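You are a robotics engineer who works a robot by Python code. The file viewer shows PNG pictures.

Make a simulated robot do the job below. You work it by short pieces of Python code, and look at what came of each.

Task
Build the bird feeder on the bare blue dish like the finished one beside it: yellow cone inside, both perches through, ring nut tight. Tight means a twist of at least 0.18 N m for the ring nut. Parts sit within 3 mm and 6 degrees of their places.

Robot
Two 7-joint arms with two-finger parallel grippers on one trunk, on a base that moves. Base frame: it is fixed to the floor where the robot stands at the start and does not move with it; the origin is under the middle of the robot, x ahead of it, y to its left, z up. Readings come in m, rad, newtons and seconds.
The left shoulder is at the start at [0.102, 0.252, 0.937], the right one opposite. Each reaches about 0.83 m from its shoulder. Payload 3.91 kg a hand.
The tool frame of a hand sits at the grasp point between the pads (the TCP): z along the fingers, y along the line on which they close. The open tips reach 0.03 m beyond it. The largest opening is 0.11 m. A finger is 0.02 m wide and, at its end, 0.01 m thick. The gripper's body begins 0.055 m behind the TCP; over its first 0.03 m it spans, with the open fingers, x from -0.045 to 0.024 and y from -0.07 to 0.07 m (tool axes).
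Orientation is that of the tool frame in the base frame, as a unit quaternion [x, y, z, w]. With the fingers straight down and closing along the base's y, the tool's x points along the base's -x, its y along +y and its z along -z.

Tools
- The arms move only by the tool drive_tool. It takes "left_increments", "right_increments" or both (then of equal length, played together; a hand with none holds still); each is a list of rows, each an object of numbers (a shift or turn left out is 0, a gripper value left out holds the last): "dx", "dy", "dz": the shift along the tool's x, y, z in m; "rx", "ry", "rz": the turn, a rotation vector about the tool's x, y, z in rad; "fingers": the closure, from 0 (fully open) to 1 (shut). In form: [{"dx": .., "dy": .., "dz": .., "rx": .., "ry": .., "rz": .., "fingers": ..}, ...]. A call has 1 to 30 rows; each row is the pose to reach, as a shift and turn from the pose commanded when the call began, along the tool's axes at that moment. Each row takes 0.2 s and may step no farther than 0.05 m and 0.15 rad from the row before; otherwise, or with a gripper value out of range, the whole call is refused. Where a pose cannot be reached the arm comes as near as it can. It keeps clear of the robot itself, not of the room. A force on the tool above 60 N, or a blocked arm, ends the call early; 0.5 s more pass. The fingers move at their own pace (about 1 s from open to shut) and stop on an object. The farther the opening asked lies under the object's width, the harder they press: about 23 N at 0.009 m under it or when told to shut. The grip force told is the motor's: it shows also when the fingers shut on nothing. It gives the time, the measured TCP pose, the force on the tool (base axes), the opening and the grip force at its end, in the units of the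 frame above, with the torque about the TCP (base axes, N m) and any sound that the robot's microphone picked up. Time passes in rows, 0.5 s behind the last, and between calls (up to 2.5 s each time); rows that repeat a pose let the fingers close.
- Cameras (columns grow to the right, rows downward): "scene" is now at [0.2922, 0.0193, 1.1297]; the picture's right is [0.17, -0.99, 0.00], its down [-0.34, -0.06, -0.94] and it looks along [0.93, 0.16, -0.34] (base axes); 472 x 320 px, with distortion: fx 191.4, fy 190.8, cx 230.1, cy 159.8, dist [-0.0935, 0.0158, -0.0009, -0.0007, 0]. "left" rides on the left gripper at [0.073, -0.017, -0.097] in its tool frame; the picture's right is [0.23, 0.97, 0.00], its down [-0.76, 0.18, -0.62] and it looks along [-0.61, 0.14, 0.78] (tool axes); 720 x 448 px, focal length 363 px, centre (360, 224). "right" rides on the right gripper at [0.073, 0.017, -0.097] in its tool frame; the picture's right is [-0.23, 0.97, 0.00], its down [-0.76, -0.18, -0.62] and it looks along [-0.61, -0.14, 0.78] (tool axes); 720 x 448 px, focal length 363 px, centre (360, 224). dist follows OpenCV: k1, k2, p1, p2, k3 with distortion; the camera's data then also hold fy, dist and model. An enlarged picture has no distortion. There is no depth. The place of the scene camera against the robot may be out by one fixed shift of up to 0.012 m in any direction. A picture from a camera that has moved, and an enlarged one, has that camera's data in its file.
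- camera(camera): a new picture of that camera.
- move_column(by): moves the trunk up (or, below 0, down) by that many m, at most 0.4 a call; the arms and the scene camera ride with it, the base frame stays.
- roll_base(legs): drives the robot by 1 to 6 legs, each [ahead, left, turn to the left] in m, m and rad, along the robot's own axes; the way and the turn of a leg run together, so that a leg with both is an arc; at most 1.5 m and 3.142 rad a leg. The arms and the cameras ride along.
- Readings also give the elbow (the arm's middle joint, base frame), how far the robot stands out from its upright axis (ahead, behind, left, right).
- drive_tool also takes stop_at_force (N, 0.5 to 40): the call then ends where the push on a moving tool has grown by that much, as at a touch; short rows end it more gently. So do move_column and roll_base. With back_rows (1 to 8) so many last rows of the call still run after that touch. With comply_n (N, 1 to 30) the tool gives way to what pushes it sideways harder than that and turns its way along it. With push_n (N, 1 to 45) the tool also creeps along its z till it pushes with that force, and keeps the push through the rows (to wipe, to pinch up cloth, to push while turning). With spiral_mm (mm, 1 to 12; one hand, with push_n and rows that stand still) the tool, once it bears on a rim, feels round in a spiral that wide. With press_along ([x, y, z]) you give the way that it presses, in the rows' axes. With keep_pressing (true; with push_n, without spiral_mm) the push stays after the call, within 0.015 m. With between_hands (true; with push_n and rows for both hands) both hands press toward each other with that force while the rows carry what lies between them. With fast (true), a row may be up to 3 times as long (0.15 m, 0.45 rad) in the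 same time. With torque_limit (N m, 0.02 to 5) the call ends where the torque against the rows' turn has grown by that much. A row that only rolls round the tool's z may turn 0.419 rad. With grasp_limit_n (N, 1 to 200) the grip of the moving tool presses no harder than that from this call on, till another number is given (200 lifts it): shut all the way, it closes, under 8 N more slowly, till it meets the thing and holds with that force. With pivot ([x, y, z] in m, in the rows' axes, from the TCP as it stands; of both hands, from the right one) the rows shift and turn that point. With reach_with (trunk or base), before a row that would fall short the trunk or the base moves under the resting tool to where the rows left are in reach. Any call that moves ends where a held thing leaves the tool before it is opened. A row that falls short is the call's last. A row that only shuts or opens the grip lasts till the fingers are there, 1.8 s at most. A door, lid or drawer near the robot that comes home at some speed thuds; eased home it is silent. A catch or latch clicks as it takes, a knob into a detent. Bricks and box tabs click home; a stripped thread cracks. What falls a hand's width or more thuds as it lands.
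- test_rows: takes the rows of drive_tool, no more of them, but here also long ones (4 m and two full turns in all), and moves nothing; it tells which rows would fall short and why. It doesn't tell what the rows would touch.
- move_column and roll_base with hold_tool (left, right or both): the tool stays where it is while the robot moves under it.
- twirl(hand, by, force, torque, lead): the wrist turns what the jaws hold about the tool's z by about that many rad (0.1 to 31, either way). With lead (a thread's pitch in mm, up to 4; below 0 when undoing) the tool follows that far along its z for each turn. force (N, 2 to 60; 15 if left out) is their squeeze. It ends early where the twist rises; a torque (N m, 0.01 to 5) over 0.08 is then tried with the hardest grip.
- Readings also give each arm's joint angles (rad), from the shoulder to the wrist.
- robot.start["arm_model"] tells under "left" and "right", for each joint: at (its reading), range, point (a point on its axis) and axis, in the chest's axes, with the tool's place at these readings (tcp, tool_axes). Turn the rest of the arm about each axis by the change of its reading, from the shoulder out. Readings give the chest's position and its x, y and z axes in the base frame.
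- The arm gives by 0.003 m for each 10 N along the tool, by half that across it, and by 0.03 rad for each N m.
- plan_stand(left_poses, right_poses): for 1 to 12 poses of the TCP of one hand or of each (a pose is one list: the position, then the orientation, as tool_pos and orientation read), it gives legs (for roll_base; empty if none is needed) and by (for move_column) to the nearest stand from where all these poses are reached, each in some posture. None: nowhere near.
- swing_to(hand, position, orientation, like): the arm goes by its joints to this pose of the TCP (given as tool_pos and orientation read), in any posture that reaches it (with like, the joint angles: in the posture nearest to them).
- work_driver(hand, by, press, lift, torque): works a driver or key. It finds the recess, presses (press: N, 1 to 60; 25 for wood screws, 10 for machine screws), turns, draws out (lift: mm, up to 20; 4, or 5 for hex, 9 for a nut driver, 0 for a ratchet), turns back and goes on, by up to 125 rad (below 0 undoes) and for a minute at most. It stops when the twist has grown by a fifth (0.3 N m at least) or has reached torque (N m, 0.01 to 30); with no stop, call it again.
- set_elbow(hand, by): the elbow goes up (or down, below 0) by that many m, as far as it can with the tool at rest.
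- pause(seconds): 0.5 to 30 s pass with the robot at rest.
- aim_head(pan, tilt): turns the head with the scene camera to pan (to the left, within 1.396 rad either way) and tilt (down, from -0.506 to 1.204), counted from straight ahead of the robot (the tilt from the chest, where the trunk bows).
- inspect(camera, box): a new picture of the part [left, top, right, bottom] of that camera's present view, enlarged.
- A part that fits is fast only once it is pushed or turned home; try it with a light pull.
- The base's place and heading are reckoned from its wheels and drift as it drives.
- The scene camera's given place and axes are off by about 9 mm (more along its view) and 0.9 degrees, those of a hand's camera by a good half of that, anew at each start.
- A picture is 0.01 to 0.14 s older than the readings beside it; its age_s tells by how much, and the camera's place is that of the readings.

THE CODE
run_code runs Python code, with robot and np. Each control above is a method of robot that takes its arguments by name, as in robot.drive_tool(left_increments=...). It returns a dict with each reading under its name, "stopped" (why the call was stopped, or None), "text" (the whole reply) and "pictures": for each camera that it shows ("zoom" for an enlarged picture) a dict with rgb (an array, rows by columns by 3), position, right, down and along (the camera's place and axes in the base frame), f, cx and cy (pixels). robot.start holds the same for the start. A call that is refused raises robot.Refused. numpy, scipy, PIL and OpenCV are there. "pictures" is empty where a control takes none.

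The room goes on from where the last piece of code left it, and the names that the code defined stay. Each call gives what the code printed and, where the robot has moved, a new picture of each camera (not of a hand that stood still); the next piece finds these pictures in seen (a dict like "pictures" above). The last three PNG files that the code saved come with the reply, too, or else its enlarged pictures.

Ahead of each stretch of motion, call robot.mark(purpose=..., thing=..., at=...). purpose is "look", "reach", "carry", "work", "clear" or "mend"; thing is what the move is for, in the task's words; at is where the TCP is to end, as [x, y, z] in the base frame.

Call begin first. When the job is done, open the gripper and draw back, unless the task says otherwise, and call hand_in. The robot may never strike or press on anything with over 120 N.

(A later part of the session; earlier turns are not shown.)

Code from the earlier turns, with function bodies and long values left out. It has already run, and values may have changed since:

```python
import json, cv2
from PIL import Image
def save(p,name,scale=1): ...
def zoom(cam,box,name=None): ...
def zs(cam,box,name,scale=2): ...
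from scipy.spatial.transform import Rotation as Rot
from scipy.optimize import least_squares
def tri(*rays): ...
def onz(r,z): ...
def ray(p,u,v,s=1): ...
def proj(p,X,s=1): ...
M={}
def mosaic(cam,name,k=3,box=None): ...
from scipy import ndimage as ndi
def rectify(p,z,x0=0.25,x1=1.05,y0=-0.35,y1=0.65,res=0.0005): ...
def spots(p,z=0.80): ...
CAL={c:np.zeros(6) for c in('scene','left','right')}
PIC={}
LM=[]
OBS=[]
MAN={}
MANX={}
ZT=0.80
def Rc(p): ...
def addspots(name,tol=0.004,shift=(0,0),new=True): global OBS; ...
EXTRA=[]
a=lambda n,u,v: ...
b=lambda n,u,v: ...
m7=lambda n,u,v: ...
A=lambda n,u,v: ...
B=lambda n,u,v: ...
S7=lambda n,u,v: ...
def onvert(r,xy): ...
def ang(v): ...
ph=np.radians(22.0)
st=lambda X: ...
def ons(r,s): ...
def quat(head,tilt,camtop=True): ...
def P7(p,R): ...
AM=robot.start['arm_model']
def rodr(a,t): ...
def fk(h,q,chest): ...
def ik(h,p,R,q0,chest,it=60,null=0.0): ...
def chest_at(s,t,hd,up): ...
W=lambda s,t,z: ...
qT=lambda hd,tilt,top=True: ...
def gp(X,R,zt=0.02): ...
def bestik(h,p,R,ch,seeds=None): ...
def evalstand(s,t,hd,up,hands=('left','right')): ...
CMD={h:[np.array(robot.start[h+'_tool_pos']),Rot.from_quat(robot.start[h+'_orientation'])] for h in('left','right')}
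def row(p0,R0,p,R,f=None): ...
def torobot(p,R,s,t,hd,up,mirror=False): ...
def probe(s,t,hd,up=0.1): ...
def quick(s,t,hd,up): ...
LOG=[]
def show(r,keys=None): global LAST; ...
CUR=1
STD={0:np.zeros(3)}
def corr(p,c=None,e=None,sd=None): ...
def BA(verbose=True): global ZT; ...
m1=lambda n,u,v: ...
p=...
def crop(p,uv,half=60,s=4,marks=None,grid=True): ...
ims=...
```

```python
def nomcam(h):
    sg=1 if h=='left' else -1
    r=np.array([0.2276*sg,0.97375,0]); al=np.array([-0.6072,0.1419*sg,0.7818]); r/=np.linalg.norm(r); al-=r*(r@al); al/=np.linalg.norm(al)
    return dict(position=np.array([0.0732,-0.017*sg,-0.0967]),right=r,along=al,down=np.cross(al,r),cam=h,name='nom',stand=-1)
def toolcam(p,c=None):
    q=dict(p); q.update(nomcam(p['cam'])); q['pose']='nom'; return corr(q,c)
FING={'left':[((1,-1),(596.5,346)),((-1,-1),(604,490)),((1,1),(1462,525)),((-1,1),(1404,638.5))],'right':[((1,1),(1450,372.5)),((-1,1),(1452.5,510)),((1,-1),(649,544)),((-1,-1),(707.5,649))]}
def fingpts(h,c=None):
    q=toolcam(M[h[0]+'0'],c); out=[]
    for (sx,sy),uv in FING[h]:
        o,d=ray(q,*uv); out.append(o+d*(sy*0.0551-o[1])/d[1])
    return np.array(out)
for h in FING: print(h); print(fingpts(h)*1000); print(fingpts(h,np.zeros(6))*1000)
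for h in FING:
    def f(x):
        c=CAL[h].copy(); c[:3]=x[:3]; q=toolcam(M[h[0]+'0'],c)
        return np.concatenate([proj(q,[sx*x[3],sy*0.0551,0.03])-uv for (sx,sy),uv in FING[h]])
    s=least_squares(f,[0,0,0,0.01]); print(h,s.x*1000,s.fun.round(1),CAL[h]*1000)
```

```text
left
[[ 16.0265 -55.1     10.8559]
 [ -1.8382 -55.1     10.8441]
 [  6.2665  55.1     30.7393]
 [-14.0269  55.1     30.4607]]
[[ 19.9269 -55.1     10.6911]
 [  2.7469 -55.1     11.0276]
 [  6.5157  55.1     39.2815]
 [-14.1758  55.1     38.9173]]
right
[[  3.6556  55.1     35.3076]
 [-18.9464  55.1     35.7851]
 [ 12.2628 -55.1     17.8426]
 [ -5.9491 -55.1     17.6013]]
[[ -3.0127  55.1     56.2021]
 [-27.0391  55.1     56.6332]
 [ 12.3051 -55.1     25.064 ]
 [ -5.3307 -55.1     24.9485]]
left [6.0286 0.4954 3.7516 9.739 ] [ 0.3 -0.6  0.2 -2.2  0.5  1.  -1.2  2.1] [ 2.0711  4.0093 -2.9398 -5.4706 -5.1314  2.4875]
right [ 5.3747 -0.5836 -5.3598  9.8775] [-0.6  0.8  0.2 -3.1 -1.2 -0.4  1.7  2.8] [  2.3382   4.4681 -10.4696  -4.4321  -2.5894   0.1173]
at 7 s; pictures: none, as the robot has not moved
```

```python
def fing_res(C,zt):
    r=[]
    for h in FING:
        q=toolcam(M[h[0]+'0'],C[h])
        r.append(((proj(q,[[sx*0.0098,sy*0.0551,0.03] for (sx,sy),uv in FING[h]])-np.array([uv for _,uv in FING[h]]))/3.0).ravel())
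    return np.concatenate(r)
EXTRA[:]=[fing_res]; BA()
for k,v in MANX.items(): print(k,v,st(v))
def circ(c,r,z=None,n=48):
    a_=np.linspace(0,2*np.pi,n+1); return np.c_[c[0]+r*np.cos(a_),c[1]+r*np.sin(a_),np.full(n+1,c[2] if z is None else z)]
def over(p,lines,centre=None,size=0.04,px=500,raw=False):
    q=p if raw else corr(p)
    if centre is None: centre=np.vstack(lines).mean(0)
    c=proj(q,centre); half=size*q['f']/((centre-q['position'])@q['along']); s=px/(2*half)
    Mx=np.array([[s,0,(half-c[0])*s+0.5*s-0.5],[0,s,(half-c[1])*s+0.5*s-0.5]])
    im=cv2.warpAffine(q['rgb'],Mx,(px,px),flags=cv2.INTER_CUBIC)
    for L in lines:
        U=((proj(q,L)-c+half)*s-0.5)
        if len(U)==1: cv2.circle(im,tuple((U[0]*16).astype(int)),32,(255,0,255),-1,cv2.LINE_AA,4)
        else: cv2.polylines(im,[(U*16).astype(np.int32)],False,(255,0,255),1,cv2.LINE_AA,4)
    return im
def sheet(ims,name,n=3):
    while len(ims)%n: ims.append(np.zeros_like(ims[0]))
    save(np.vstack([np.hstack(ims[i:i+n]) for i in range(0,len(ims),n)]),name)
c=MANX['conetop']
def conelines(c): return [circ(c,.0037),circ(c,.007),circ(c,.022,c[2]-0.03),circ(c,.022,c[2]-0.021)]
sheet([over(M[n],conelines(c),size=0.04) for n in('a7','b2','b7','s1','l1','r1')],'o1.png')
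c=MANX['rodtop']
L=[circ(c,.085,ZT),circ(c,.085,ZT+.027),circ(c,.078,ZT+.027),circ(c,.003,ZT+.012),circ(c,.078,ZT+.012)]
sheet([over(M[n],L,size=0.11) for n in('a3','b3','b6','s1','l1','r1')],'o2.png')
```

```text
a2 7 rms 0.91 max 2.2 E [-0.1  0.6 -1.   0.  -0.4  0. ]
l0 24 rms 0.19 max 0.6 E [-0.3  0.1  0.5 -0.7 -0.  -0.4]
l1 27 rms 0.26 max 2.6 E [ 0.2 -0.  -0.7  0.5 -0.3  0.3]
r0 13 rms 0.36 max 1.0 E [ 0.5  0.6  0.3 -1.2  0.   0.1]
r1 35 rms 0.53 max 4.4 E [-0.2 -0.4 -0.5  0.9 -0.1  0.2]
s0 33 rms 0.31 max 1.2 E [-0.1  0.6 -1.   0.  -0.4  0. ]
s1 39 rms 0.48 max 3.0 E [ 0.1 -0.6  1.   0.   0.4 -0.1]
scene [-0.5 -2.7  6.4  4.9  2.8 -5. ] sd [0.5 0.5 0.5 0.9 1.3 1. ]
left [ 6.2  0.7  3.4 -4.7 -6.1  3. ] sd [0.3 0.3 0.4 1.2 1.3 1.1]
right [ 5.5 -0.3 -5.7 -3.6 -3.   0.4] sd [0.3 0.3 0.5 1.2 1.2 1.1]
ZT 0.7984 sd 0.0008 LM sd 0.0008 stands {0: array([-0.0033,  0.0043,  0.0044])}
conetop [0.5099 0.2579 0.8286] [0.5694 0.0481 0.8286]
fh1 [0.6575 0.2598 0.8922] [ 0.707  -0.0054  0.8922]
fh2 [0.6951 0.3004 0.8921] [0.757  0.0181 0.8921]
rooftop [0.6094 0.4509 0.8465] [0.7339 0.1898 0.8465]
froofc [0.6089 0.2586 0.9866] [0.6614 0.0117 0.9866]
rodtop [0.6885 0.0087 1.0355] [ 0.6416 -0.2498  1.0355]
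h1 [0.8744 0.0215 0.8779] [ 0.8188 -0.3076  0.8779]
h2 [ 0.8503 -0.0279  0.8783] [ 0.7779 -0.3444  0.8783]
h3 [ 0.8963 -0.0527  0.8795] [ 0.8113 -0.3846  0.8795]
h4 [ 0.9218 -0.0038  0.8782] [ 0.8532 -0.3488  0.8782]
t1 [0.8604 0.1223 0.8962] [ 0.8436 -0.2089  0.8962]
t2 [0.8163 0.0906 0.8961] [ 0.7908 -0.2218  0.8961]
t3 [0.8463 0.0455 0.8972] [ 0.8017 -0.2748  0.8972]
t4 [0.8925 0.077  0.8965] [ 0.8564 -0.263   0.8965]
at 7 s; pictures: o1.png, o2.png
```

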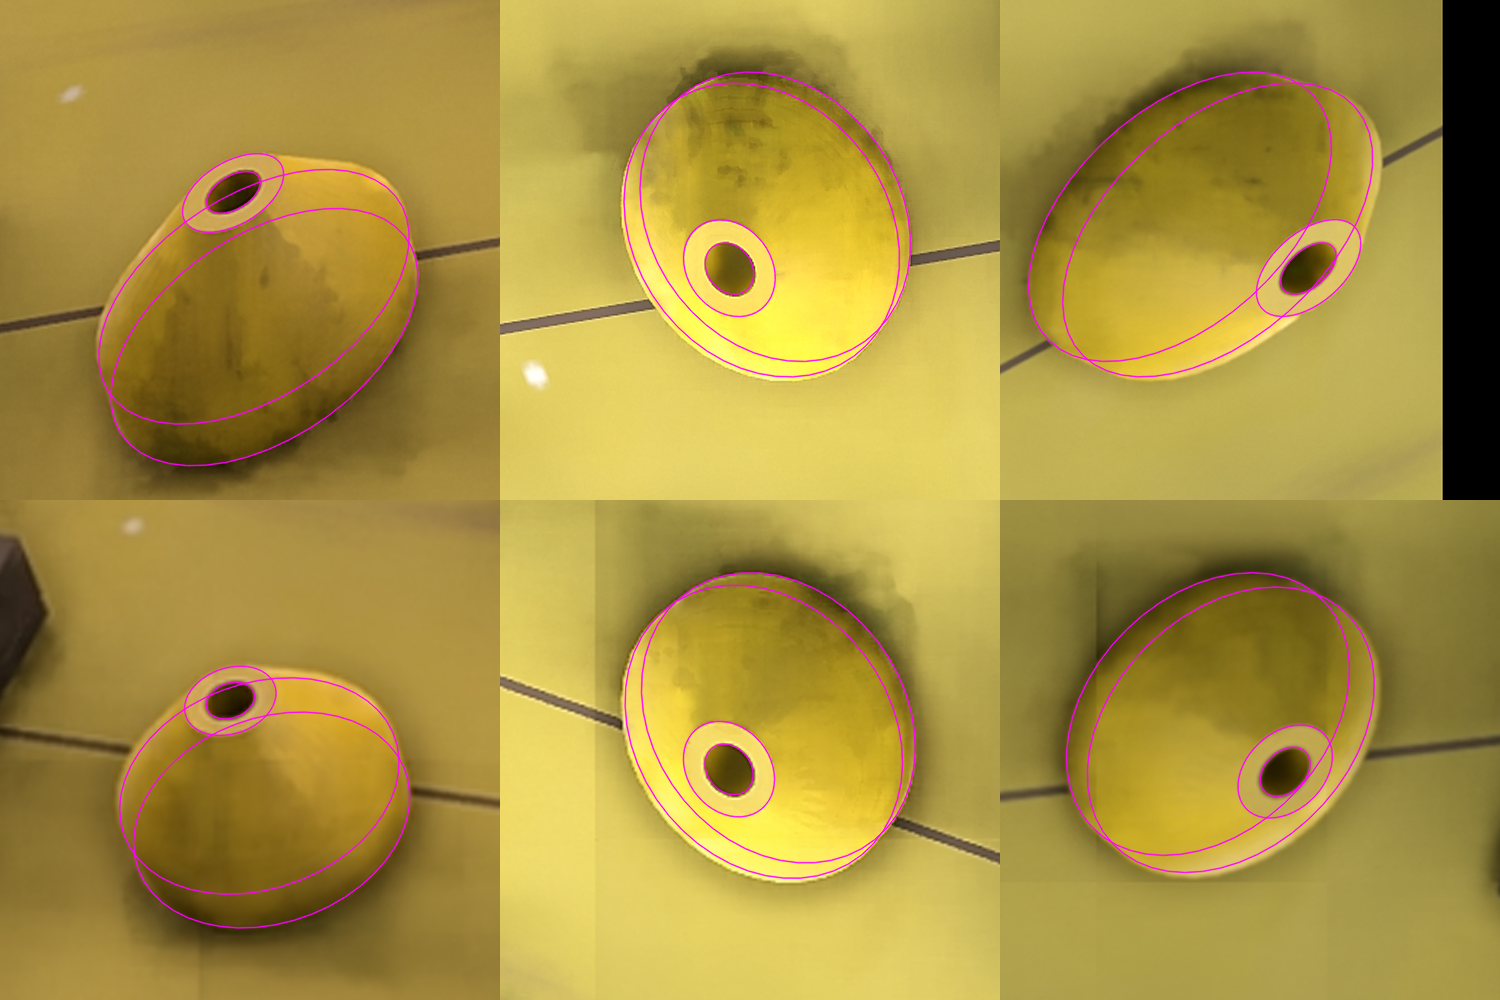

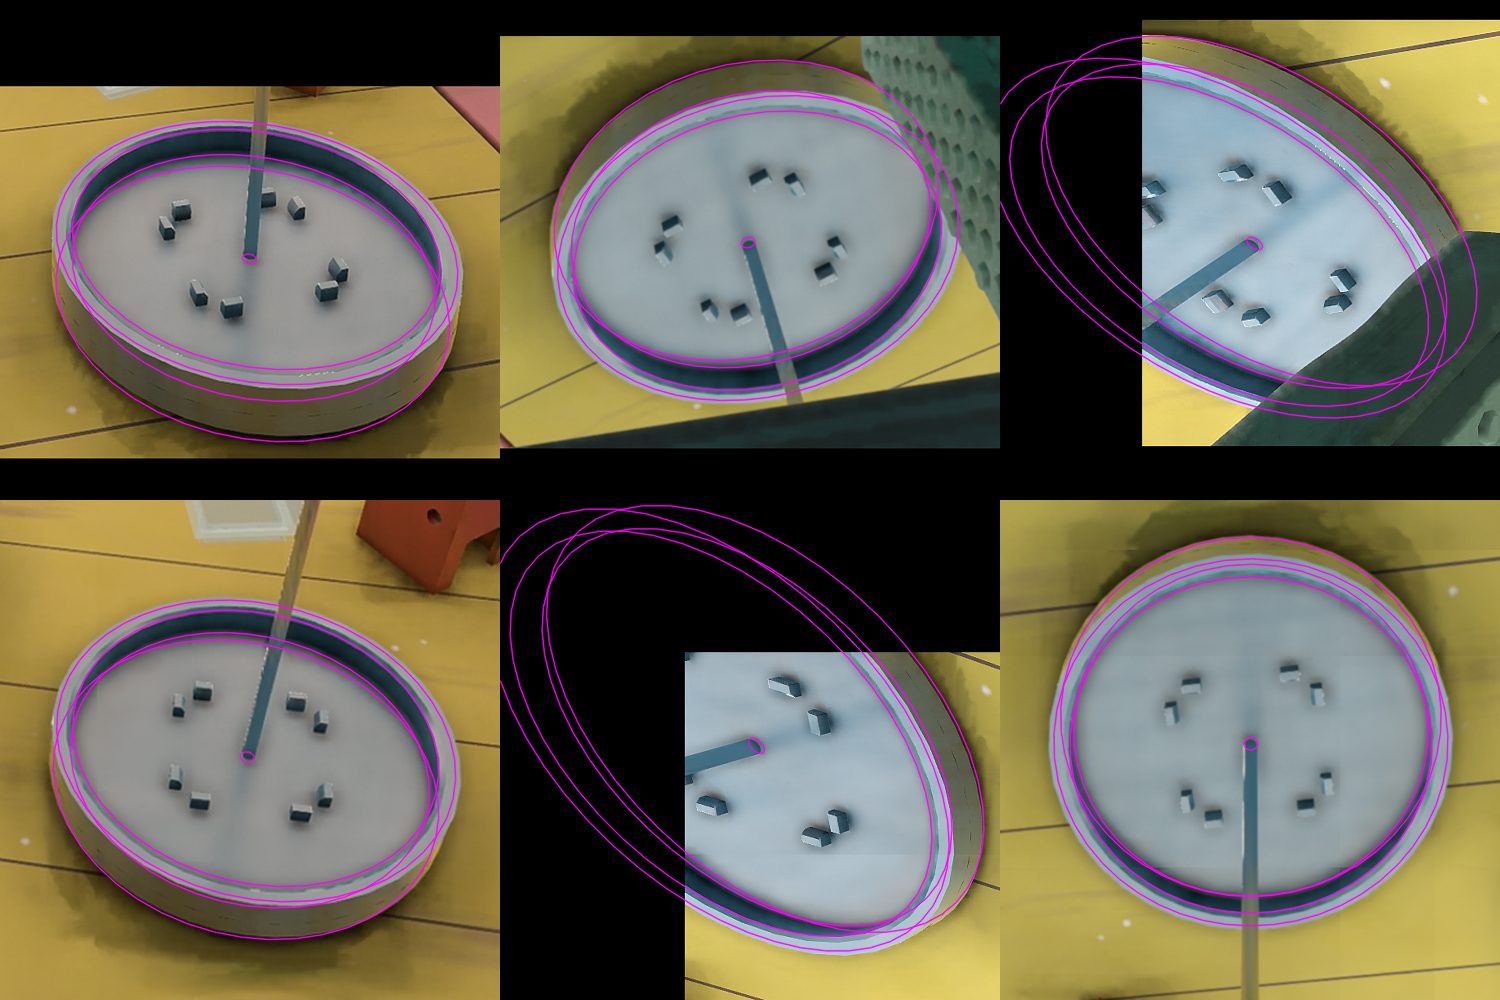

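```python
def chest(): 
    R=np.array(LAST['chest axes']).T; u,_,vt=np.linalg.svd(R); return (np.array(LAST['chest position']),u@vt)
def Q(h): return np.array(LAST[h+'_joint angles'])
def pose(h): return np.array(LAST[h+'_tool_pos']),Rot.from_quat(LAST[h+'_orientation'])
for h in AM: print(h,fk(h,Q(h),chest())[0]-pose(h)[0])
def cornergrip(xy,zlow,hd,tilt,delta=0.002,top=True):
    # pose whose lowest pad corner is at height zlow, delta past the vertical through xy
    R=qT(hd,tilt,top); hv=np.array([np.cos(ph+np.radians(hd)),np.sin(ph+np.radians(hd)),0])
    c=np.array([xy[0],xy[1],zlow])+delta*hv
    return c-R.apply([-0.01 if top else 0.01,0,0.03]),R
pg,Rg=cornergrip(MANX['conetop'],ZT+0.0015,-30,50)
pre=pg+np.array([0,0,0.085])-Rg.apply([0,0,0.02])
print(st(pg),st(pre))
for seed in([1.7,1.26,-1.35,2.18,-2.12,0.54,0.28],[1.7,1.26,-1.35,2.18,1.0,-0.54,-2.8],[1.2,1.26,-0.8,2.18,-2.12,0.54,0.28],[2.3,1.26,-1.9,2.18,2.7,0.54,1.28]):
    q,e,m=ik('left',pre,Rg,seed,chest()); print(q,e,m)
    for u in np.linspace(0,1,9):
        x,R,pts,_=fk('left',Q('left')*(1-u)+q*u,chest()); print('  ',st(x).round(3),st(pts[3]).round(2),st(pts[5]).round(2))
```

```text
left [ 0.0001 -0.0009 -0.0009]
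right [-0.0002  0.0011 -0.0002]
[0.5568 0.0554 0.8269] [0.5435 0.0631 0.9247]
[ 1.7258  1.1344 -1.3266  2.1217 -2.1105  0.7664  0.4882] 1.7785022144734865e-06 0.391572859981554
   [0.449 0.195 1.299] [0.17 0.23 1.36] [0.45 0.19 1.49]
   [0.448 0.379 1.3  ] [0.11 0.28 1.34] [0.4  0.29 1.46]
   [0.42  0.521 1.309] [0.06 0.31 1.3 ] [0.35 0.37 1.4 ]
   [0.421 0.58  1.3  ] [0.03 0.34 1.24] [0.33 0.42 1.32]
   [0.471 0.545 1.256] [0.03 0.36 1.18] [0.33 0.42 1.23]
   [0.537 0.424 1.177] [0.04 0.38 1.13] [0.35 0.39 1.14]
   [0.567 0.263 1.079] [0.08 0.38 1.08] [0.39 0.32 1.09]
   [0.555 0.131 0.984] [0.13 0.37 1.06] [0.41 0.23 1.06]
   [0.543 0.063 0.925] [0.19 0.35 1.05] [0.42 0.14 1.05]
[ 1.7339  1.1355 -1.3368  2.1216  1.0306 -0.7624 -2.6506] 1.3814532158291074e-06 0.35141625607065574
   [0.449 0.195 1.299] [0.17 0.23 1.36] [0.45 0.19 1.49]
   [0.418 0.308 1.272] [0.11 0.28 1.34] [0.39 0.29 1.46]
   [0.385 0.398 1.215] [0.06 0.31 1.3 ] [0.35 0.37 1.4 ]
   [0.37  0.448 1.135] [0.03 0.34 1.24] [0.32 0.42 1.32]
   [0.385 0.453 1.047] [0.03 0.36 1.18] [0.33 0.42 1.23]
   [0.429 0.409 0.972] [0.04 0.38 1.13] [0.35 0.39 1.14]
   [0.486 0.321 0.926] [0.08 0.38 1.08] [0.39 0.32 1.09]
   [0.532 0.2   0.914] [0.13 0.37 1.06] [0.41 0.23 1.06]
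   [0.543 0.063 0.925] [0.19 0.35 1.05] [0.42 0.14 1.05]
[ 1.3392  1.0394 -0.8529  2.1217 -2.1182  0.952   0.3405] 1.2716771047317037e-06 0.39154377937154017
   [0.449 0.195 1.299] [0.17 0.23 1.36] [0.45 0.19 1.49]
   [0.466 0.368 1.293] [0.12 0.28 1.33] [0.41 0.29 1.45]
   [0.457 0.501 1.303] [0.08 0.32 1.29] [0.37 0.36 1.39]
   [0.466 0.55  1.3  ] [0.05 0.35 1.24] [0.35 0.4  1.31]
   [0.507 0.506 1.261] [0.05 0.37 1.17] [0.35 0.41 1.23]
   [0.551 0.388 1.182] [0.06 0.38 1.11] [0.36 0.38 1.15]
   [0.563 0.242 1.078] [0.09 0.37 1.06] [0.39 0.32 1.09]
   [0.549 0.127 0.98 ] [0.13 0.36 1.02] [0.41 0.23 1.06]
   [0.543 0.063 0.925] [0.19 0.33 0.99] [0.42 0.14 1.05]
[ 2.9544  0.7331 -2.5656  2.2127  2.8623  0.2767  2.1952] 0.19716698152869408 0.0
   [0.449 0.195 1.299] [0.17 0.23 1.36] [0.45 0.19 1.49]
   [0.406 0.307 1.283] [0.08 0.29 1.33] [0.35 0.33 1.46]
   [0.387 0.375 1.219] [0.01 0.33 1.26] [0.29 0.43 1.37]
   [0.42  0.373 1.141] [0.   0.36 1.18] [0.29 0.46 1.25]
   [0.487 0.298 1.091] [0.04 0.38 1.12] [0.35 0.41 1.15]
   [0.545 0.173 1.081] [0.12 0.37 1.09] [0.42 0.31 1.11]
   [0.563 0.042 1.082] [0.19 0.35 1.12] [0.45 0.19 1.11]
   [ 0.551 -0.04   1.068] [0.23 0.32 1.19] [0.44 0.1  1.12]
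   [ 0.541 -0.034  1.048] [0.23 0.27 1.28] [0.41 0.08 1.12]
at 7 s; pictures: none, as the robot has not moved
```

```python
fl=lambda v:[float(x) for x in v]
robot.mark(purpose='reach',thing='yellow cone',at=fl(pre))
try:
    r=robot.swing_to(hand='left',position=fl(pre),orientation=fl(Rg.as_quat()),like=[1.726,1.134,-1.327,2.122,-2.11,0.766,0.488]); show(r)
except robot.Refused as e: print('refused',e)
```

```text
time_s: 14.8
left_tool_pos: [0.4807, 0.2619, 0.9259]
left_orientation: [0.904, -0.063, 0.422, 0.029]
left_wrist_force: [0.3, 0.5, -0.4]
left_wrist_torque: [0.02, 0.01, 0.03]
left_opening: 0.1102
left_grip_force: 0.0
left_joint angles: [1.667, 1.127, -1.257, 2.121, -2.108, 0.791, 0.468]
left_elbow: [0.0463, 0.3925, 1.0437]
right_tool_pos: [0.5124, -0.045, 1.2749]
right_orientation: [-0.247, 0.969, -0.001, -0.001]
right_wrist_force: [-0.1, -0.2, 0.2]
right_wrist_torque: [-0.02, -0.02, -0.01]
right_opening: 0.1102
right_grip_force: 0.0
right_joint angles: [2.789, 0.276, -1.429, 1.326, -0.937, 2.011, -1.895]
right_elbow: [0.5346, -0.3177, 1.3204]
trunk travel left (down, up): [-0.367, 0.147]
robot x, y, heading: [0.104, -0.19, 0.494]
stands out: [0.607, 0.302, 0.613, 0.385]
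chest position: [0.1522, -0.1644, 1.1123]
chest axes: [[0.7645, 0.4151, -0.4931], [-0.4771, 0.8788, 0.0], [0.4334, 0.2353, 0.87]]
head pan, tilt: [0.051, 0.798]
at 15 s; pictures: scene, left
```

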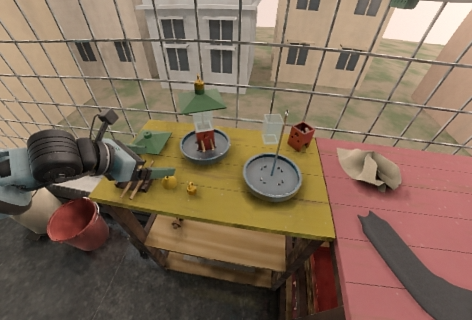

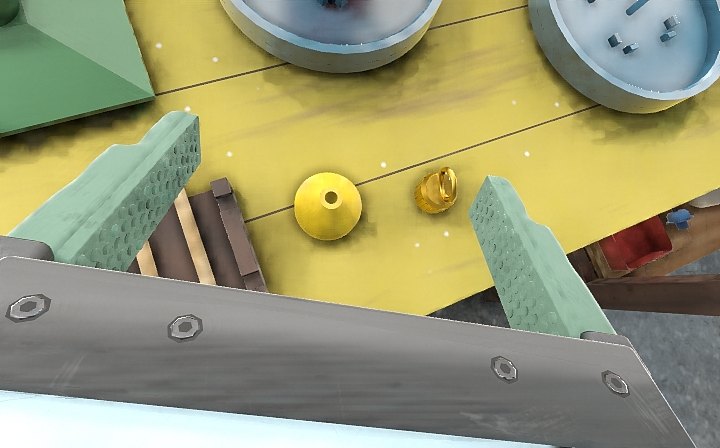

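```python
def mos(cam,name,k=3,box=None):
    p=mosaic(cam,name,k,box); p['stand']=CUR
    if cam=='scene': p['pose']=SCENEPOSE
    if cam=='scene' and SCENEPOSE in M and name!=SCENEPOSE:
        p['given']={k_:p[k_] for k_ in('position','right','down','along')}
        for k_ in('position','right','down','along'): p[k_]=M[SCENEPOSE][k_]
    return p
SCENEPOSE='s1'
p=mos('left','l2',3,[0,0,720,298]); addspots('l2',shift=None,tol=0.003)
def darkblob(p,uv,r):
    x0,y0=int(uv[0]-r),int(uv[1]-r); g=p['rgb'][y0:y0+2*r,x0:x0+2*r].astype(float).sum(2)
    g=cv2.GaussianBlur(g,(0,0),1); return g,x0,y0
save(crop(p,proj(corr(p),MANX['conetop']),50,6,proj(corr(p),MANX['conetop'])),'c.png')
p=mos('scene','s2',6,[20,100,190,205]); print(p['given']['position'],p['position'])
def boxlines(lo,hi):
    c=np.array([[x,y,z] for x in(lo[0],hi[0]) for y in(lo[1],hi[1]) for z in(lo[2],hi[2])])
    return [c[[0,1,3,2,0]],c[[4,5,7,6,4]],c[[0,4]],c[[1,5]],c[[2,6]],c[[3,7]]]
x,R=pose('left')
L=[R.apply(l)+x for l in boxlines([-.045,-.07,-.085],[.024,.07,-.055])+boxlines([-.01,.055,-.055],[.01,.065,.03])+boxlines([-.01,-.065,-.055],[.01,-.055,.03])]
q=corr(M['l2']); L+=[q['position'][None]]
qn=M['l2']; L+=[l@Rc(qn).T+qn['position'] for l in boxlines([-.021,-.021,-.023],[.021,.021,0])]
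save(over(p,L,size=0.2,px=1100),'hand.png')
```

```text
l2 spots 12 matched 12 shift [ 0.9 -0.2]
[ 0.3004 -0.0792  1.2575] [ 0.3006 -0.0791  1.2574]
at 15 s; pictures: c.png, hand.png
```

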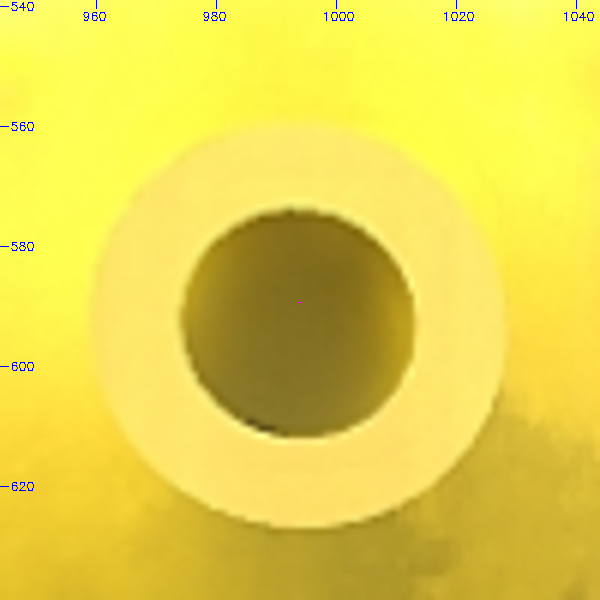

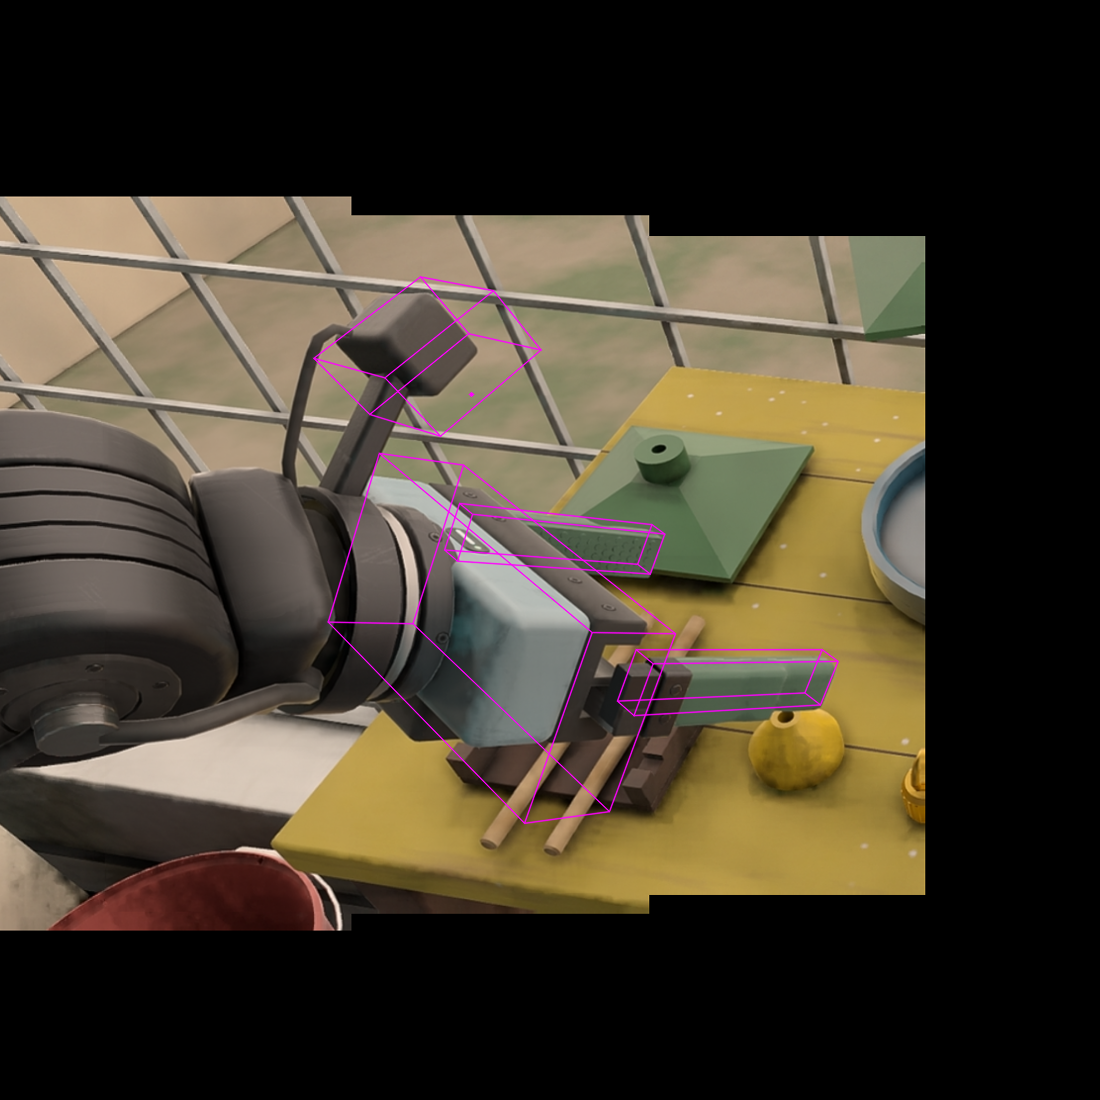

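```python
MAN['conetop'].append(m1('l2',993.8,592.8)); BA()
from scipy.interpolate import PchipInterpolator
CMD['left']=[pre.copy(),Rg]; CMD['right']=[np.array([0.5125,-0.0452,1.2749]),pose('right')[1]]
FC={'left':0.0,'right':0.0}
fo=lambda w:1-w/0.1102
def path(h,wps,v=0.15,w=0.6,n=None,nmin=2,ease=True):
    # wps: list of (p,R,f or None); smooth curve through them
    p0,R0=CMD[h]; Ps=[p0]+[np.array(x[0],float) for x in wps]; Rs=[R0]+[x[1] for x in wps]
    Fs=[FC[h]]
    for x in wps: Fs.append(Fs[-1] if len(x)<3 or x[2] is None else x[2])
    usef=any(len(x)>2 and x[2] is not None for x in wps)
    dt=[max(np.linalg.norm(Ps[i+1]-Ps[i])/(wps[i][3] if len(wps[i])>3 else v),(Rs[i].inv()*Rs[i+1]).magnitude()/w,0.05) for i in range(len(wps))]
    T=np.r_[0,np.cumsum(dt)]; ta=min(0.4,T[-1]) if ease else 0; tot=T[-1]+ta
    if n is None: n=max(nmin,int(np.ceil(tot/0.2)))
    tt=np.linspace(0,tot,n+1)[1:]
    if ease: u=np.where(tt<ta,tt**2/(2*ta),np.where(tt>tot-ta,T[-1]-(tot-tt)**2/(2*ta),tt-ta/2))
    else: u=tt
    u=np.clip(u,0,T[-1]); f=PchipInterpolator(T,np.array([st(p) for p in Ps])); out=[]
    for x in u:
        i=min(np.searchsorted(T,x,side='right')-1,len(dt)-1); a_=(x-T[i])/dt[i]
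        out.append((W(*f(x)),Rs[i]*Rot.from_rotvec((Rs[i].inv()*Rs[i+1]).as_rotvec()*a_),(Fs[i]+(Fs[i+1]-Fs[i])*a_) if usef else None))
    return out
def rows_of(h,pl): return [row(*CMD[h],*x) for x in pl]
def brief(r,hs):
    global LAST
    LAST=r; LOG.append({k:v for k,v in r.items() if k!='pictures'})
    std=('time_s','left_','right_','trunk travel','robot x','stands out','chest','head pan')
    extra=[l for l in r['text'].split('\n') if not l.startswith(std)]
    print('t',r['time_s'],'stopped:',r['stopped'],extra, {k:v for k,v in r.items() if k not in robot.start})
    for h in hs:
        p,R=pose(h)
        print(' ',h,'T',st(p),'err mm',(st(p-CMD[h][0])*1000).round(1),'rot mrad',(st((R*CMD[h][1].inv()).as_rotvec())*1000).round(0),'F',st(np.array(r[h+'_wrist_force'])).round(1),'M',st(np.array(r[h+'_wrist_torque'])).round(2),'open',r[h+'_opening'],'grip',r[h+'_grip_force'],'q',r[h+'_joint angles'])
def drive(test=False,**kw):
    pls={h:kw.pop(h) for h in('left','right') if h in kw}
    n=max(len(v) for v in pls.values())
    for h in pls: pls[h]=list(pls[h])+[pls[h][-1]]*(n-len(pls[h]))
    inc={h+'_increments':rows_of(h,pl) for h,pl in pls.items()}
    if test: t=robot.test_rows(**inc)['text']; print(n,'rows:',t); return t
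    r=robot.drive_tool(**inc,**kw)
    for h,pl in pls.items():
        if r['stopped'] or any(k in kw for k in('comply_n','push_n')): CMD[h]=[np.array(r[h+'_tool_pos']),Rot.from_quat(r[h+'_orientation'])]
        else: CMD[h]=[np.array(pl[-1][0]),pl[-1][1]]
        fs=[x[2] for x in pl if len(x)>2 and x[2] is not None]
        if fs: FC[h]=fs[-1]
    brief(r,pls); return r
def grip(h,f,**kw): return drive(**{h:[(CMD[h][0],CMD[h][1],f)]},**kw)
pg,Rg=cornergrip(MANX['conetop'],ZT+0.0018,-30,50); print(MANX['conetop'],ZT)
pl=path('left',[(pg+[0,0,0.03]-Rg.apply([0,0,0.004]),Rg,fo(0.058),0.1),(pg,Rg,fo(0.058),0.05)])
if 'every row' in drive(test=True,left=pl):
    robot.mark(purpose='reach',thing='yellow cone',at=fl(pg))
    r=drive(left=pl)
    if not r['stopped'] and np.linalg.norm(r['left_wrist_force'])<4: grip('left',1.0,grasp_limit_n=16)
```

```text
a2 7 rms 0.92 max 2.2 E [-0.1  0.6 -1.   0.1 -0.3  0.1]
l0 24 rms 0.21 max 0.5 E [-0.2 -0.1  0.8 -0.5  0.2 -0.5]
l1 27 rms 0.25 max 2.7 E [ 0.3 -0.1 -0.6  0.9  0.   0.1]
l2 13 rms 0.24 max 0.7 E [ 0.  -0.3 -0.5 -0.1 -0.5  0.3]
r0 13 rms 0.32 max 0.9 E [ 0.4  0.6  0.4 -1.1 -0.2  0.1]
r1 35 rms 0.53 max 4.5 E [-0.4 -0.5 -0.6  0.9 -0.1  0.1]
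s0 33 rms 0.32 max 1.2 E [-0.1  0.6 -1.   0.1 -0.3  0.1]
s1 39 rms 0.48 max 3.0 E [ 0.1 -0.6  1.  -0.   0.4 -0.1]
scene [-0.4 -2.3  6.3  4.9  2.8 -5.1] sd [0.5 0.5 0.5 0.8 1.1 0.9]
left [ 6.3  0.5  3.2 -5.1 -6.3  3. ] sd [0.2 0.2 0.4 0.8 0.8 1. ]
right [ 5.4 -0.4 -5.7 -3.5 -3.   0.2] sd [0.3 0.3 0.4 1.1 1.  1. ]
ZT 0.7977 sd 0.0006 LM sd 0.0005 stands {0: array([-0.0034,  0.0043,  0.0045])}
[0.5098 0.258  0.8279] 0.7977148847866182
9 rows: every row is in reach
t 16.9 stopped: None ["left joints allow a turn about the tool's z of: [4.363, -3.84]"] {"left joints allow a turn about the tool's z of": [4.363, -3.84]}
  left T [0.5573 0.0554 0.8271] err mm [ 0.7 -0.2  0.6] rot mrad [-1.  3. -3.] F [ 0.2 -0.2  0.9] M [-0.02 -0.03  0.  ] open 0.058 grip 0.0 q [1.487, 1.03, -1.316, 1.974, -2.334, 0.632, 0.506]
t 17.9 stopped: None ["left joints allow a turn about the tool's z of: [4.363, -3.84]"] {'left_mean force': [-0.3, 0.06, 0.59], 'right_mean force': [0.14, -0.13, -0.04], "left joints allow a turn about the tool's z of": [4.363, -3.84]}
  left T [0.557  0.0554 0.827 ] err mm [ 0.3 -0.1  0.5] rot mrad [-1. -0. -0.] F [-0.3 -0.1  0.2] M [-0.02 -0.02  0.  ] open 0.043 grip 14.2 q [1.485, 1.03, -1.314, 1.976, -2.339, 0.632, 0.51]
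at 18 s; pictures: scene, left
```

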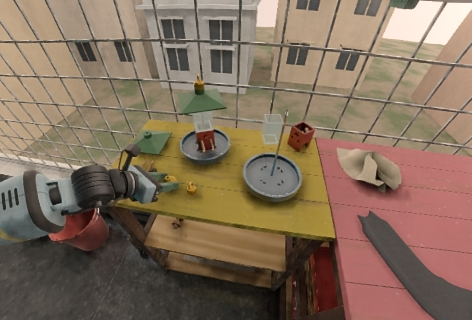

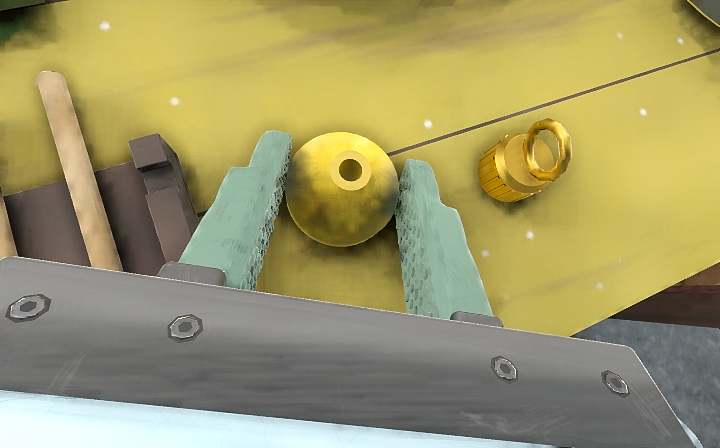

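```python
p=mos('left','l3',3,[0,0,720,298]); addspots('l3',shift=None,tol=0.003)
def fit_edges(p,curve,search=6,sign=0,chan=None):
    # curve: Nx2 predicted pixels; returns refined pts & strength
    g=p['rgb'].astype(np.float32); g=cv2.GaussianBlur(g,(0,0),1.0)
    t=np.gradient(curve,axis=0); nrm=np.c_[t[:,1],-t[:,0]]; nrm/=np.linalg.norm(nrm,axis=1)[:,None]
    o=np.arange(-search,search+.01,0.25); P=curve[:,None]+o[None,:,None]*nrm[:,None]
    v=cv2.remap(g,(P[...,0]-.5).astype(np.float32),(P[...,1]-.5).astype(np.float32),cv2.INTER_LINEAR)
    d=np.linalg.norm(ndi.gaussian_filter1d(v,2,axis=1,order=1,mode='nearest'),axis=2); i=d.argmax(1)
    return curve+o[i][:,None]*nrm,d.max(1),nrm
def ellipse(p,uv,r,search=8):
    a_=np.linspace(0,2*np.pi,72,endpoint=False); c=np.array(uv)+r*np.c_[np.cos(a_),np.sin(a_)]
    P,s,_=fit_edges(p,c,search); e=cv2.fitEllipse(P.astype(np.float32)); return np.array(e[0]),e[1]
uvh,ax=ellipse(p,(1052,511),34); print(uvh,ax)
BA()
ct=onz(ray(corr(p),*uvh),MANX['conetop'][2]); print(ct,MANX['conetop'])
def conelines(c): return [circ(c,.0037),circ(c,.007),circ(c,.0222,c[2]-0.03),circ(c,.0222,c[2]-0.020)]
sheet([over(p,conelines(ct),size=0.035,px=700)],'o1.png',1)
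def world2tool(p,X):
    q=corr(p); t=toolcam(p); return ((np.asarray(X)-q['position'])@Rc(q))@Rc(t).T+t['position']
def tool2world(p,X):
    q=corr(p); t=toolcam(p); return ((np.asarray(X)-t['position'])@Rc(t))@Rc(q).T+q['position']
def toolpose(p):
    q=corr(p); t=toolcam(p); return tool2world(p,[0,0,0]),Rot.from_matrix(Rc(q)@Rc(t).T)
cone_t=world2tool(p,[ct,ct-[0,0,0.03]]); print(cone_t); print('tool by camera',st(toolpose(p)[0]-CMD['left'][0])*1000,(toolpose(p)[1]*CMD['left'][1].inv()).as_rotvec())
uv_cone=uvh
```

```text
l3 spots 9 matched 9 shift [-0.4 -0.2]
[1051.8     510.5424] (67.2823486328125, 71.3020248413086)
a2 7 rms 0.91 max 2.2 E [-0.1  0.6 -1.   0.1 -0.3  0. ]
l0 24 rms 0.2 max 0.5 E [-0.2 -0.   0.8 -0.3  0.4 -0.5]
l1 27 rms 0.25 max 2.7 E [ 0.4 -0.1 -0.6  1.   0.2 -0. ]
l2 13 rms 0.24 max 0.6 E [-0.2 -0.4 -0.5  0.2 -0.3  0.3]
l3 9 rms 0.21 max 0.6 E [ 0.2  0.1  0.1 -0.6 -0.4  0.3]
r0 13 rms 0.34 max 0.8 E [ 0.4  0.5  0.4 -1.  -0.2  0.1]
r1 35 rms 0.53 max 4.5 E [-0.3 -0.5 -0.6  0.9 -0.   0.1]
s0 33 rms 0.32 max 1.2 E [-0.1  0.6 -1.   0.1 -0.3  0. ]
s1 39 rms 0.48 max 3.0 E [ 0.1 -0.6  1.1 -0.   0.3 -0.1]
scene [-0.5 -2.2  6.3  5.   3.  -5. ] sd [0.5 0.4 0.5 0.8 1.1 0.9]
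left [ 6.3  0.5  3.3 -5.4 -6.6  3.2] sd [0.2 0.2 0.4 0.7 0.6 0.9]
right [ 5.4 -0.4 -5.7 -3.6 -3.1  0.4] sd [0.2 0.3 0.4 1.  1.  1. ]
ZT 0.7977 sd 0.0005 LM sd 0.0005 stands {0: array([-0.0034,  0.0044,  0.0046])}
[0.5097 0.2575 0.8278] [0.5098 0.2581 0.8278]
[[ 0.0112  0.      0.0108]
 [-0.0118  0.0001  0.0301]]
tool by camera [-1.0255 -0.0071 -0.2502] [ 0.001  -0.0001  0.002 ]
at 18 s; pictures: o1.png
```

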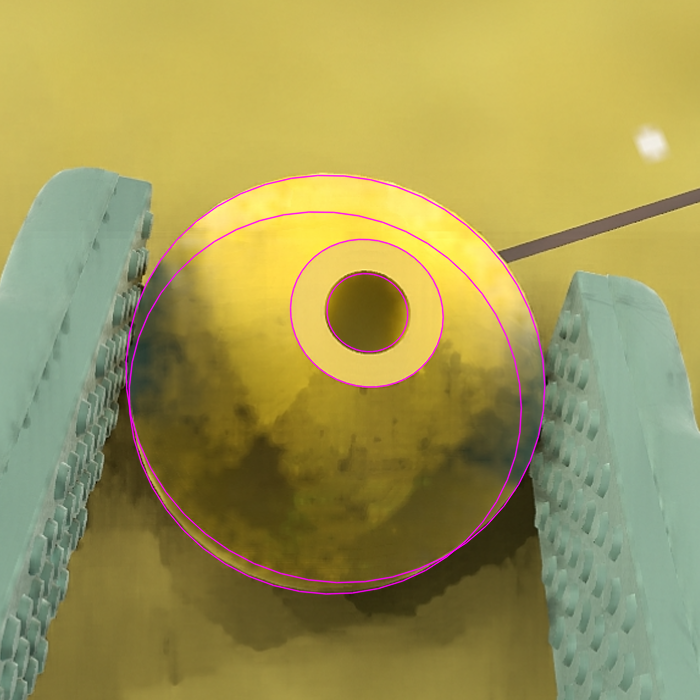

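```python
def uncrop(p,centre,size,px,uv):
    q=corr(p); c=proj(q,centre); half=size*q['f']/((centre-q['position'])@q['along']); s=px/(2*half); return np.array(uv)/s+c-half
cc=np.vstack(conelines(ct)).mean(0)
print([onz(ray(toolcam(p),*uncrop(p,cc,0.035,700,u)),0.03) for u in((152,182),(578,271))])
def place(X,R,pt): return np.array(X)-R.apply(pt),R
rt=MANX['rodtop'].copy(); Rc1=qT(-70,50)
cb=cone_t[1]
wl=[(*place(W(.569,.048,ZT+.04),qT(-30,50),cb),None,0.1),place(W(.565,-.04,.98),qT(-48,50),cb),place(W(.60,-.18,1.06),qT(-66,50),cb),(*place(rt+[0,0,.014],Rc1,cb),None,0.09)]
HC=np.mean([MANX['h%d'%i] for i in(1,2,3,4)],0)
Rh=qT(40.5,60)
ph_pre=HC+[0,0,-0.015+0.05]-Rh.apply([0,0,0.01+0.04])
wr=[(W(.56,-.41,1.19),qT(110,20)),(W(.70,-.42,1.03),qT(55,50)),(ph_pre,Rh,fo(0.08),0.12)]
plr=path('right',wr,v=0.17,w=0.62); pll=path('left',wl,v=0.14)
print(len(pll),len(plr))
def sim(h,pl,every=3):
    q=Q(h)
    for i,x in enumerate(pl):
        q,e,m=ik(h,x[0],x[1],q,chest()); pts=fk(h,q,chest())[2]
        if i%every==0 or i==len(pl)-1: print(' ',i,st(x[0]).round(3),'wrist',st(pts[5]).round(2),'elbow',st(pts[3]).round(2),round(e,4),round(m,2))
sim('left',pll); sim('right',plr)
t=drive(test=True,left=pll,right=plr)
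```

```text
[array([ 0.0099, -0.0223,  0.03  ]), array([0.0098, 0.0224, 0.03  ])]
21 28
  0 [0.557 0.056 0.831] wrist [0.43 0.13 0.95] elbow [0.2  0.33 1.  ] 0.0 0.53
  3 [0.555 0.053 0.887] wrist [0.43 0.13 1.01] elbow [0.2  0.34 1.03] 0.0 0.47
  6 [0.555 0.012 0.962] wrist [0.45 0.11 1.08] elbow [0.23 0.33 1.05] 0.0 0.46
  9 [ 0.556 -0.044  1.023] wrist [0.46 0.07 1.14] elbow [0.28 0.3  1.07] 0.0 0.52
  12 [ 0.575 -0.117  1.072] wrist [0.5  0.01 1.19] elbow [0.33 0.25 1.09] 0.0 0.71
  15 [ 0.6   -0.179  1.088] wrist [ 0.54 -0.05  1.21] elbow [0.37 0.19 1.1 ] 0.0 0.82
  18 [ 0.627 -0.224  1.083] wrist [ 0.58 -0.09  1.2 ] elbow [0.39 0.14 1.11] 0.0 0.66
  20 [ 0.637 -0.235  1.077] wrist [ 0.59 -0.1   1.2 ] elbow [0.39 0.12 1.1 ] 0.0001 0.61
  0 [ 0.46  -0.24   1.274] wrist [ 0.46 -0.24  1.46] elbow [ 0.38 -0.5   1.32] 0.0001 0.0
  3 [ 0.477 -0.301  1.264] wrist [ 0.49 -0.31  1.45] elbow [ 0.37 -0.56  1.3 ] 0.0 0.02
  6 [ 0.503 -0.357  1.243] wrist [ 0.53 -0.39  1.43] elbow [ 0.37 -0.6   1.28] 0.0 0.06
  9 [ 0.533 -0.396  1.215] wrist [ 0.56 -0.44  1.4 ] elbow [ 0.36 -0.64  1.26] 0.0 0.13
  12 [ 0.567 -0.411  1.183] wrist [ 0.58 -0.48  1.36] elbow [ 0.36 -0.65  1.24] 0.0 0.28
  15 [ 0.612 -0.416  1.134] wrist [ 0.6  -0.52  1.29] elbow [ 0.35 -0.68  1.21] 0.0 0.38
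  18 [ 0.662 -0.419  1.074] wrist [ 0.61 -0.54  1.21] elbow [ 0.35 -0.7   1.17] 0.0 0.51
  21 [ 0.71  -0.419  1.019] wrist [ 0.62 -0.54  1.14] elbow [ 0.36 -0.7   1.15] 0.0 0.63
  24 [ 0.754 -0.397  0.969] wrist [ 0.64 -0.51  1.07] elbow [ 0.38 -0.67  1.13] 0.0 0.68
  27 [ 0.783 -0.375  0.938] wrist [ 0.66 -0.48  1.03] elbow [ 0.41 -0.64  1.12] 0.0 0.6
28 rows: every row is in reach
at 18 s; pictures: scene
```

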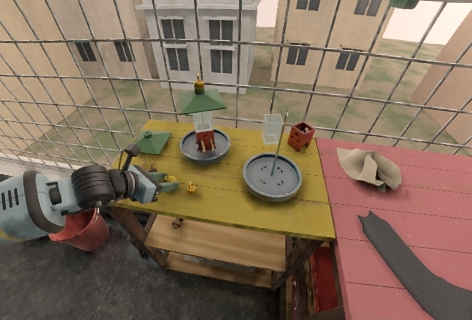

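```python
pll=path('left',wl,v=0.14,n=28)
robot.mark(purpose='carry',thing='yellow cone',at=fl(pll[-1][0]))
r=drive(left=pll,right=plr)
```

```text
t 24.0 stopped: None ["left joints allow a turn about the tool's z of: [2.618, -3.316]", "right joints allow a turn about the tool's z of: [5.061, -2.793]"] {"left joints allow a turn about the tool's z of": [2.618, -3.316], "right joints allow a turn about the tool's z of": [5.061, -2.793]}
  left T [ 0.6368 -0.2359  1.0779] err mm [ 0.3 -0.4  0.5] rot mrad [2. 3. 6.] F [ 0.1 -0.1  0.2] M [-0.01  0.01  0.03] open 0.043 grip 14.2 q [2.047, 0.204, -1.199, 1.295, -1.475, 1.068, -0.29]
  right T [ 0.784  -0.3752  0.9381] err mm [ 1.3 -0.4  0.3] rot mrad [ 1. -6. -1.] F [-0.3 -0.7 -0.4] M [ 0.01 -0.03 -0.02] open 0.0811 grip 0.1 q [2.187, 0.763, -1.965, 1.347, -1.255, 0.225, -0.188]
at 24 s; pictures: scene, right, left
```

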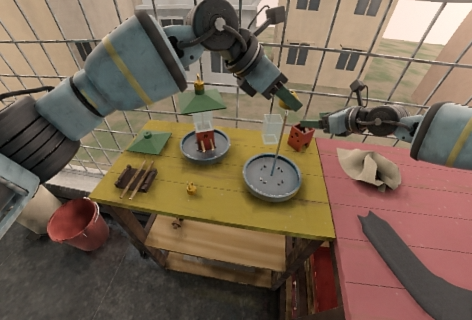

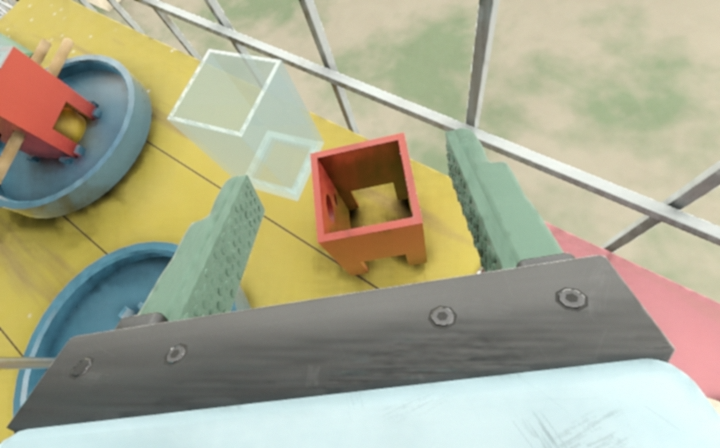

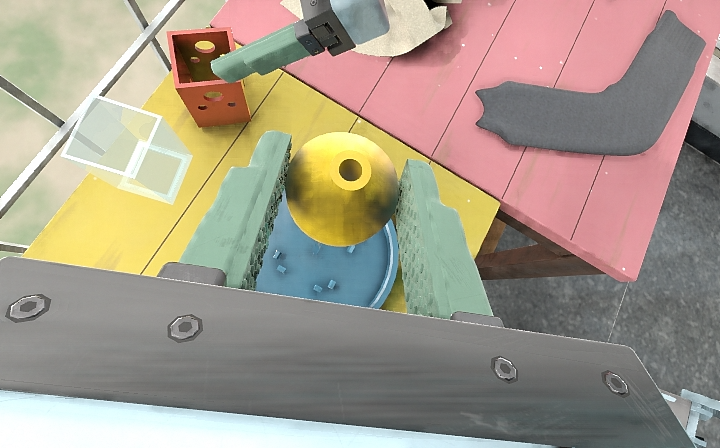

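```python
def zat(cam,X,name,k=6):
    # enlarged picture centred on a world point
    p0=robot.camera(camera=cam)['pictures'][cam]; p0=dict(p0); p0.update(cam=cam,name='tmp',stand=CUR); q=corr(p0)
    d=(np.array(X)-q['position'])@Rc(q)
    if cam=='scene':
        K=np.array([[p0['f'],0,p0['cx']],[0,p0['fy'],p0['cy']],[0,0,1.]]); uv=cv2.projectPoints(d[None],np.zeros(3),np.zeros(3),K,np.array(p0['dist'],float))[0][0,0]; Wd,H=472,320
    else: uv=proj(q,X); Wd,H=720,448
    w,h=Wd/k,H/k; x=np.clip(uv[0]-w/2,0,Wd-w); y=np.clip(uv[1]-h/2,0,H-h)
    p=dict(zoom(cam,[int(x),int(y),int(x+w),int(y+h)])); p.update(cam=cam,name=name,stand=CUR)
    if cam=='scene':
        p['pose']=SCENEPOSE; p['given']={k_:p[k_] for k_ in('position','right','down','along')}
        for k_ in('position','right','down','along'): p[k_]=M[SCENEPOSE][k_]
    M[name]=p; return p
p=mos('left','l4',3,[0,0,720,298]); addspots('l4',shift=None,tol=0.003)
print(ellipse(p,(1052,511),34),uv_cone)
p=mos('right','r2',3,[0,0,480,298]); addspots('r2',shift=None,tol=0.003)
ks=['h1','h2','h3','h4','t1','t2','t3','t4']
sheet([crop(M[n],proj(corr(M[n]),MANX[k]),25,6,proj(corr(M[n]),MANX[k])) for n in('l4','r2') for k in ks],'c.png',4)
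s=zat('scene',rt+[0,0,.02],'s3')
cw=tool2world(M['l4'],cone_t)
sheet([over(s,[],rt+[0,0,.015],0.04,700),over(s,conelines(cw[0])+[circ(rt,.003,rt[2]-.002),circ(rt,.003,rt[2]-.014)],rt+[0,0,.015],0.04,700)],'o1.png',2)
print(st(cw[1]-rt)*1000)
```

```text
l4 spots 1 matched 1 shift [ 0.7 -0.3]
(array([1051.8563,  510.4289]), (67.30590057373047, 71.3080825805664)) [1051.8     510.5424]
r2 spots 11 matched 10 shift [-0.6  1.7]
[ 1.0249  0.5889 14.1041]
at 24 s; pictures: c.png, o1.png
```

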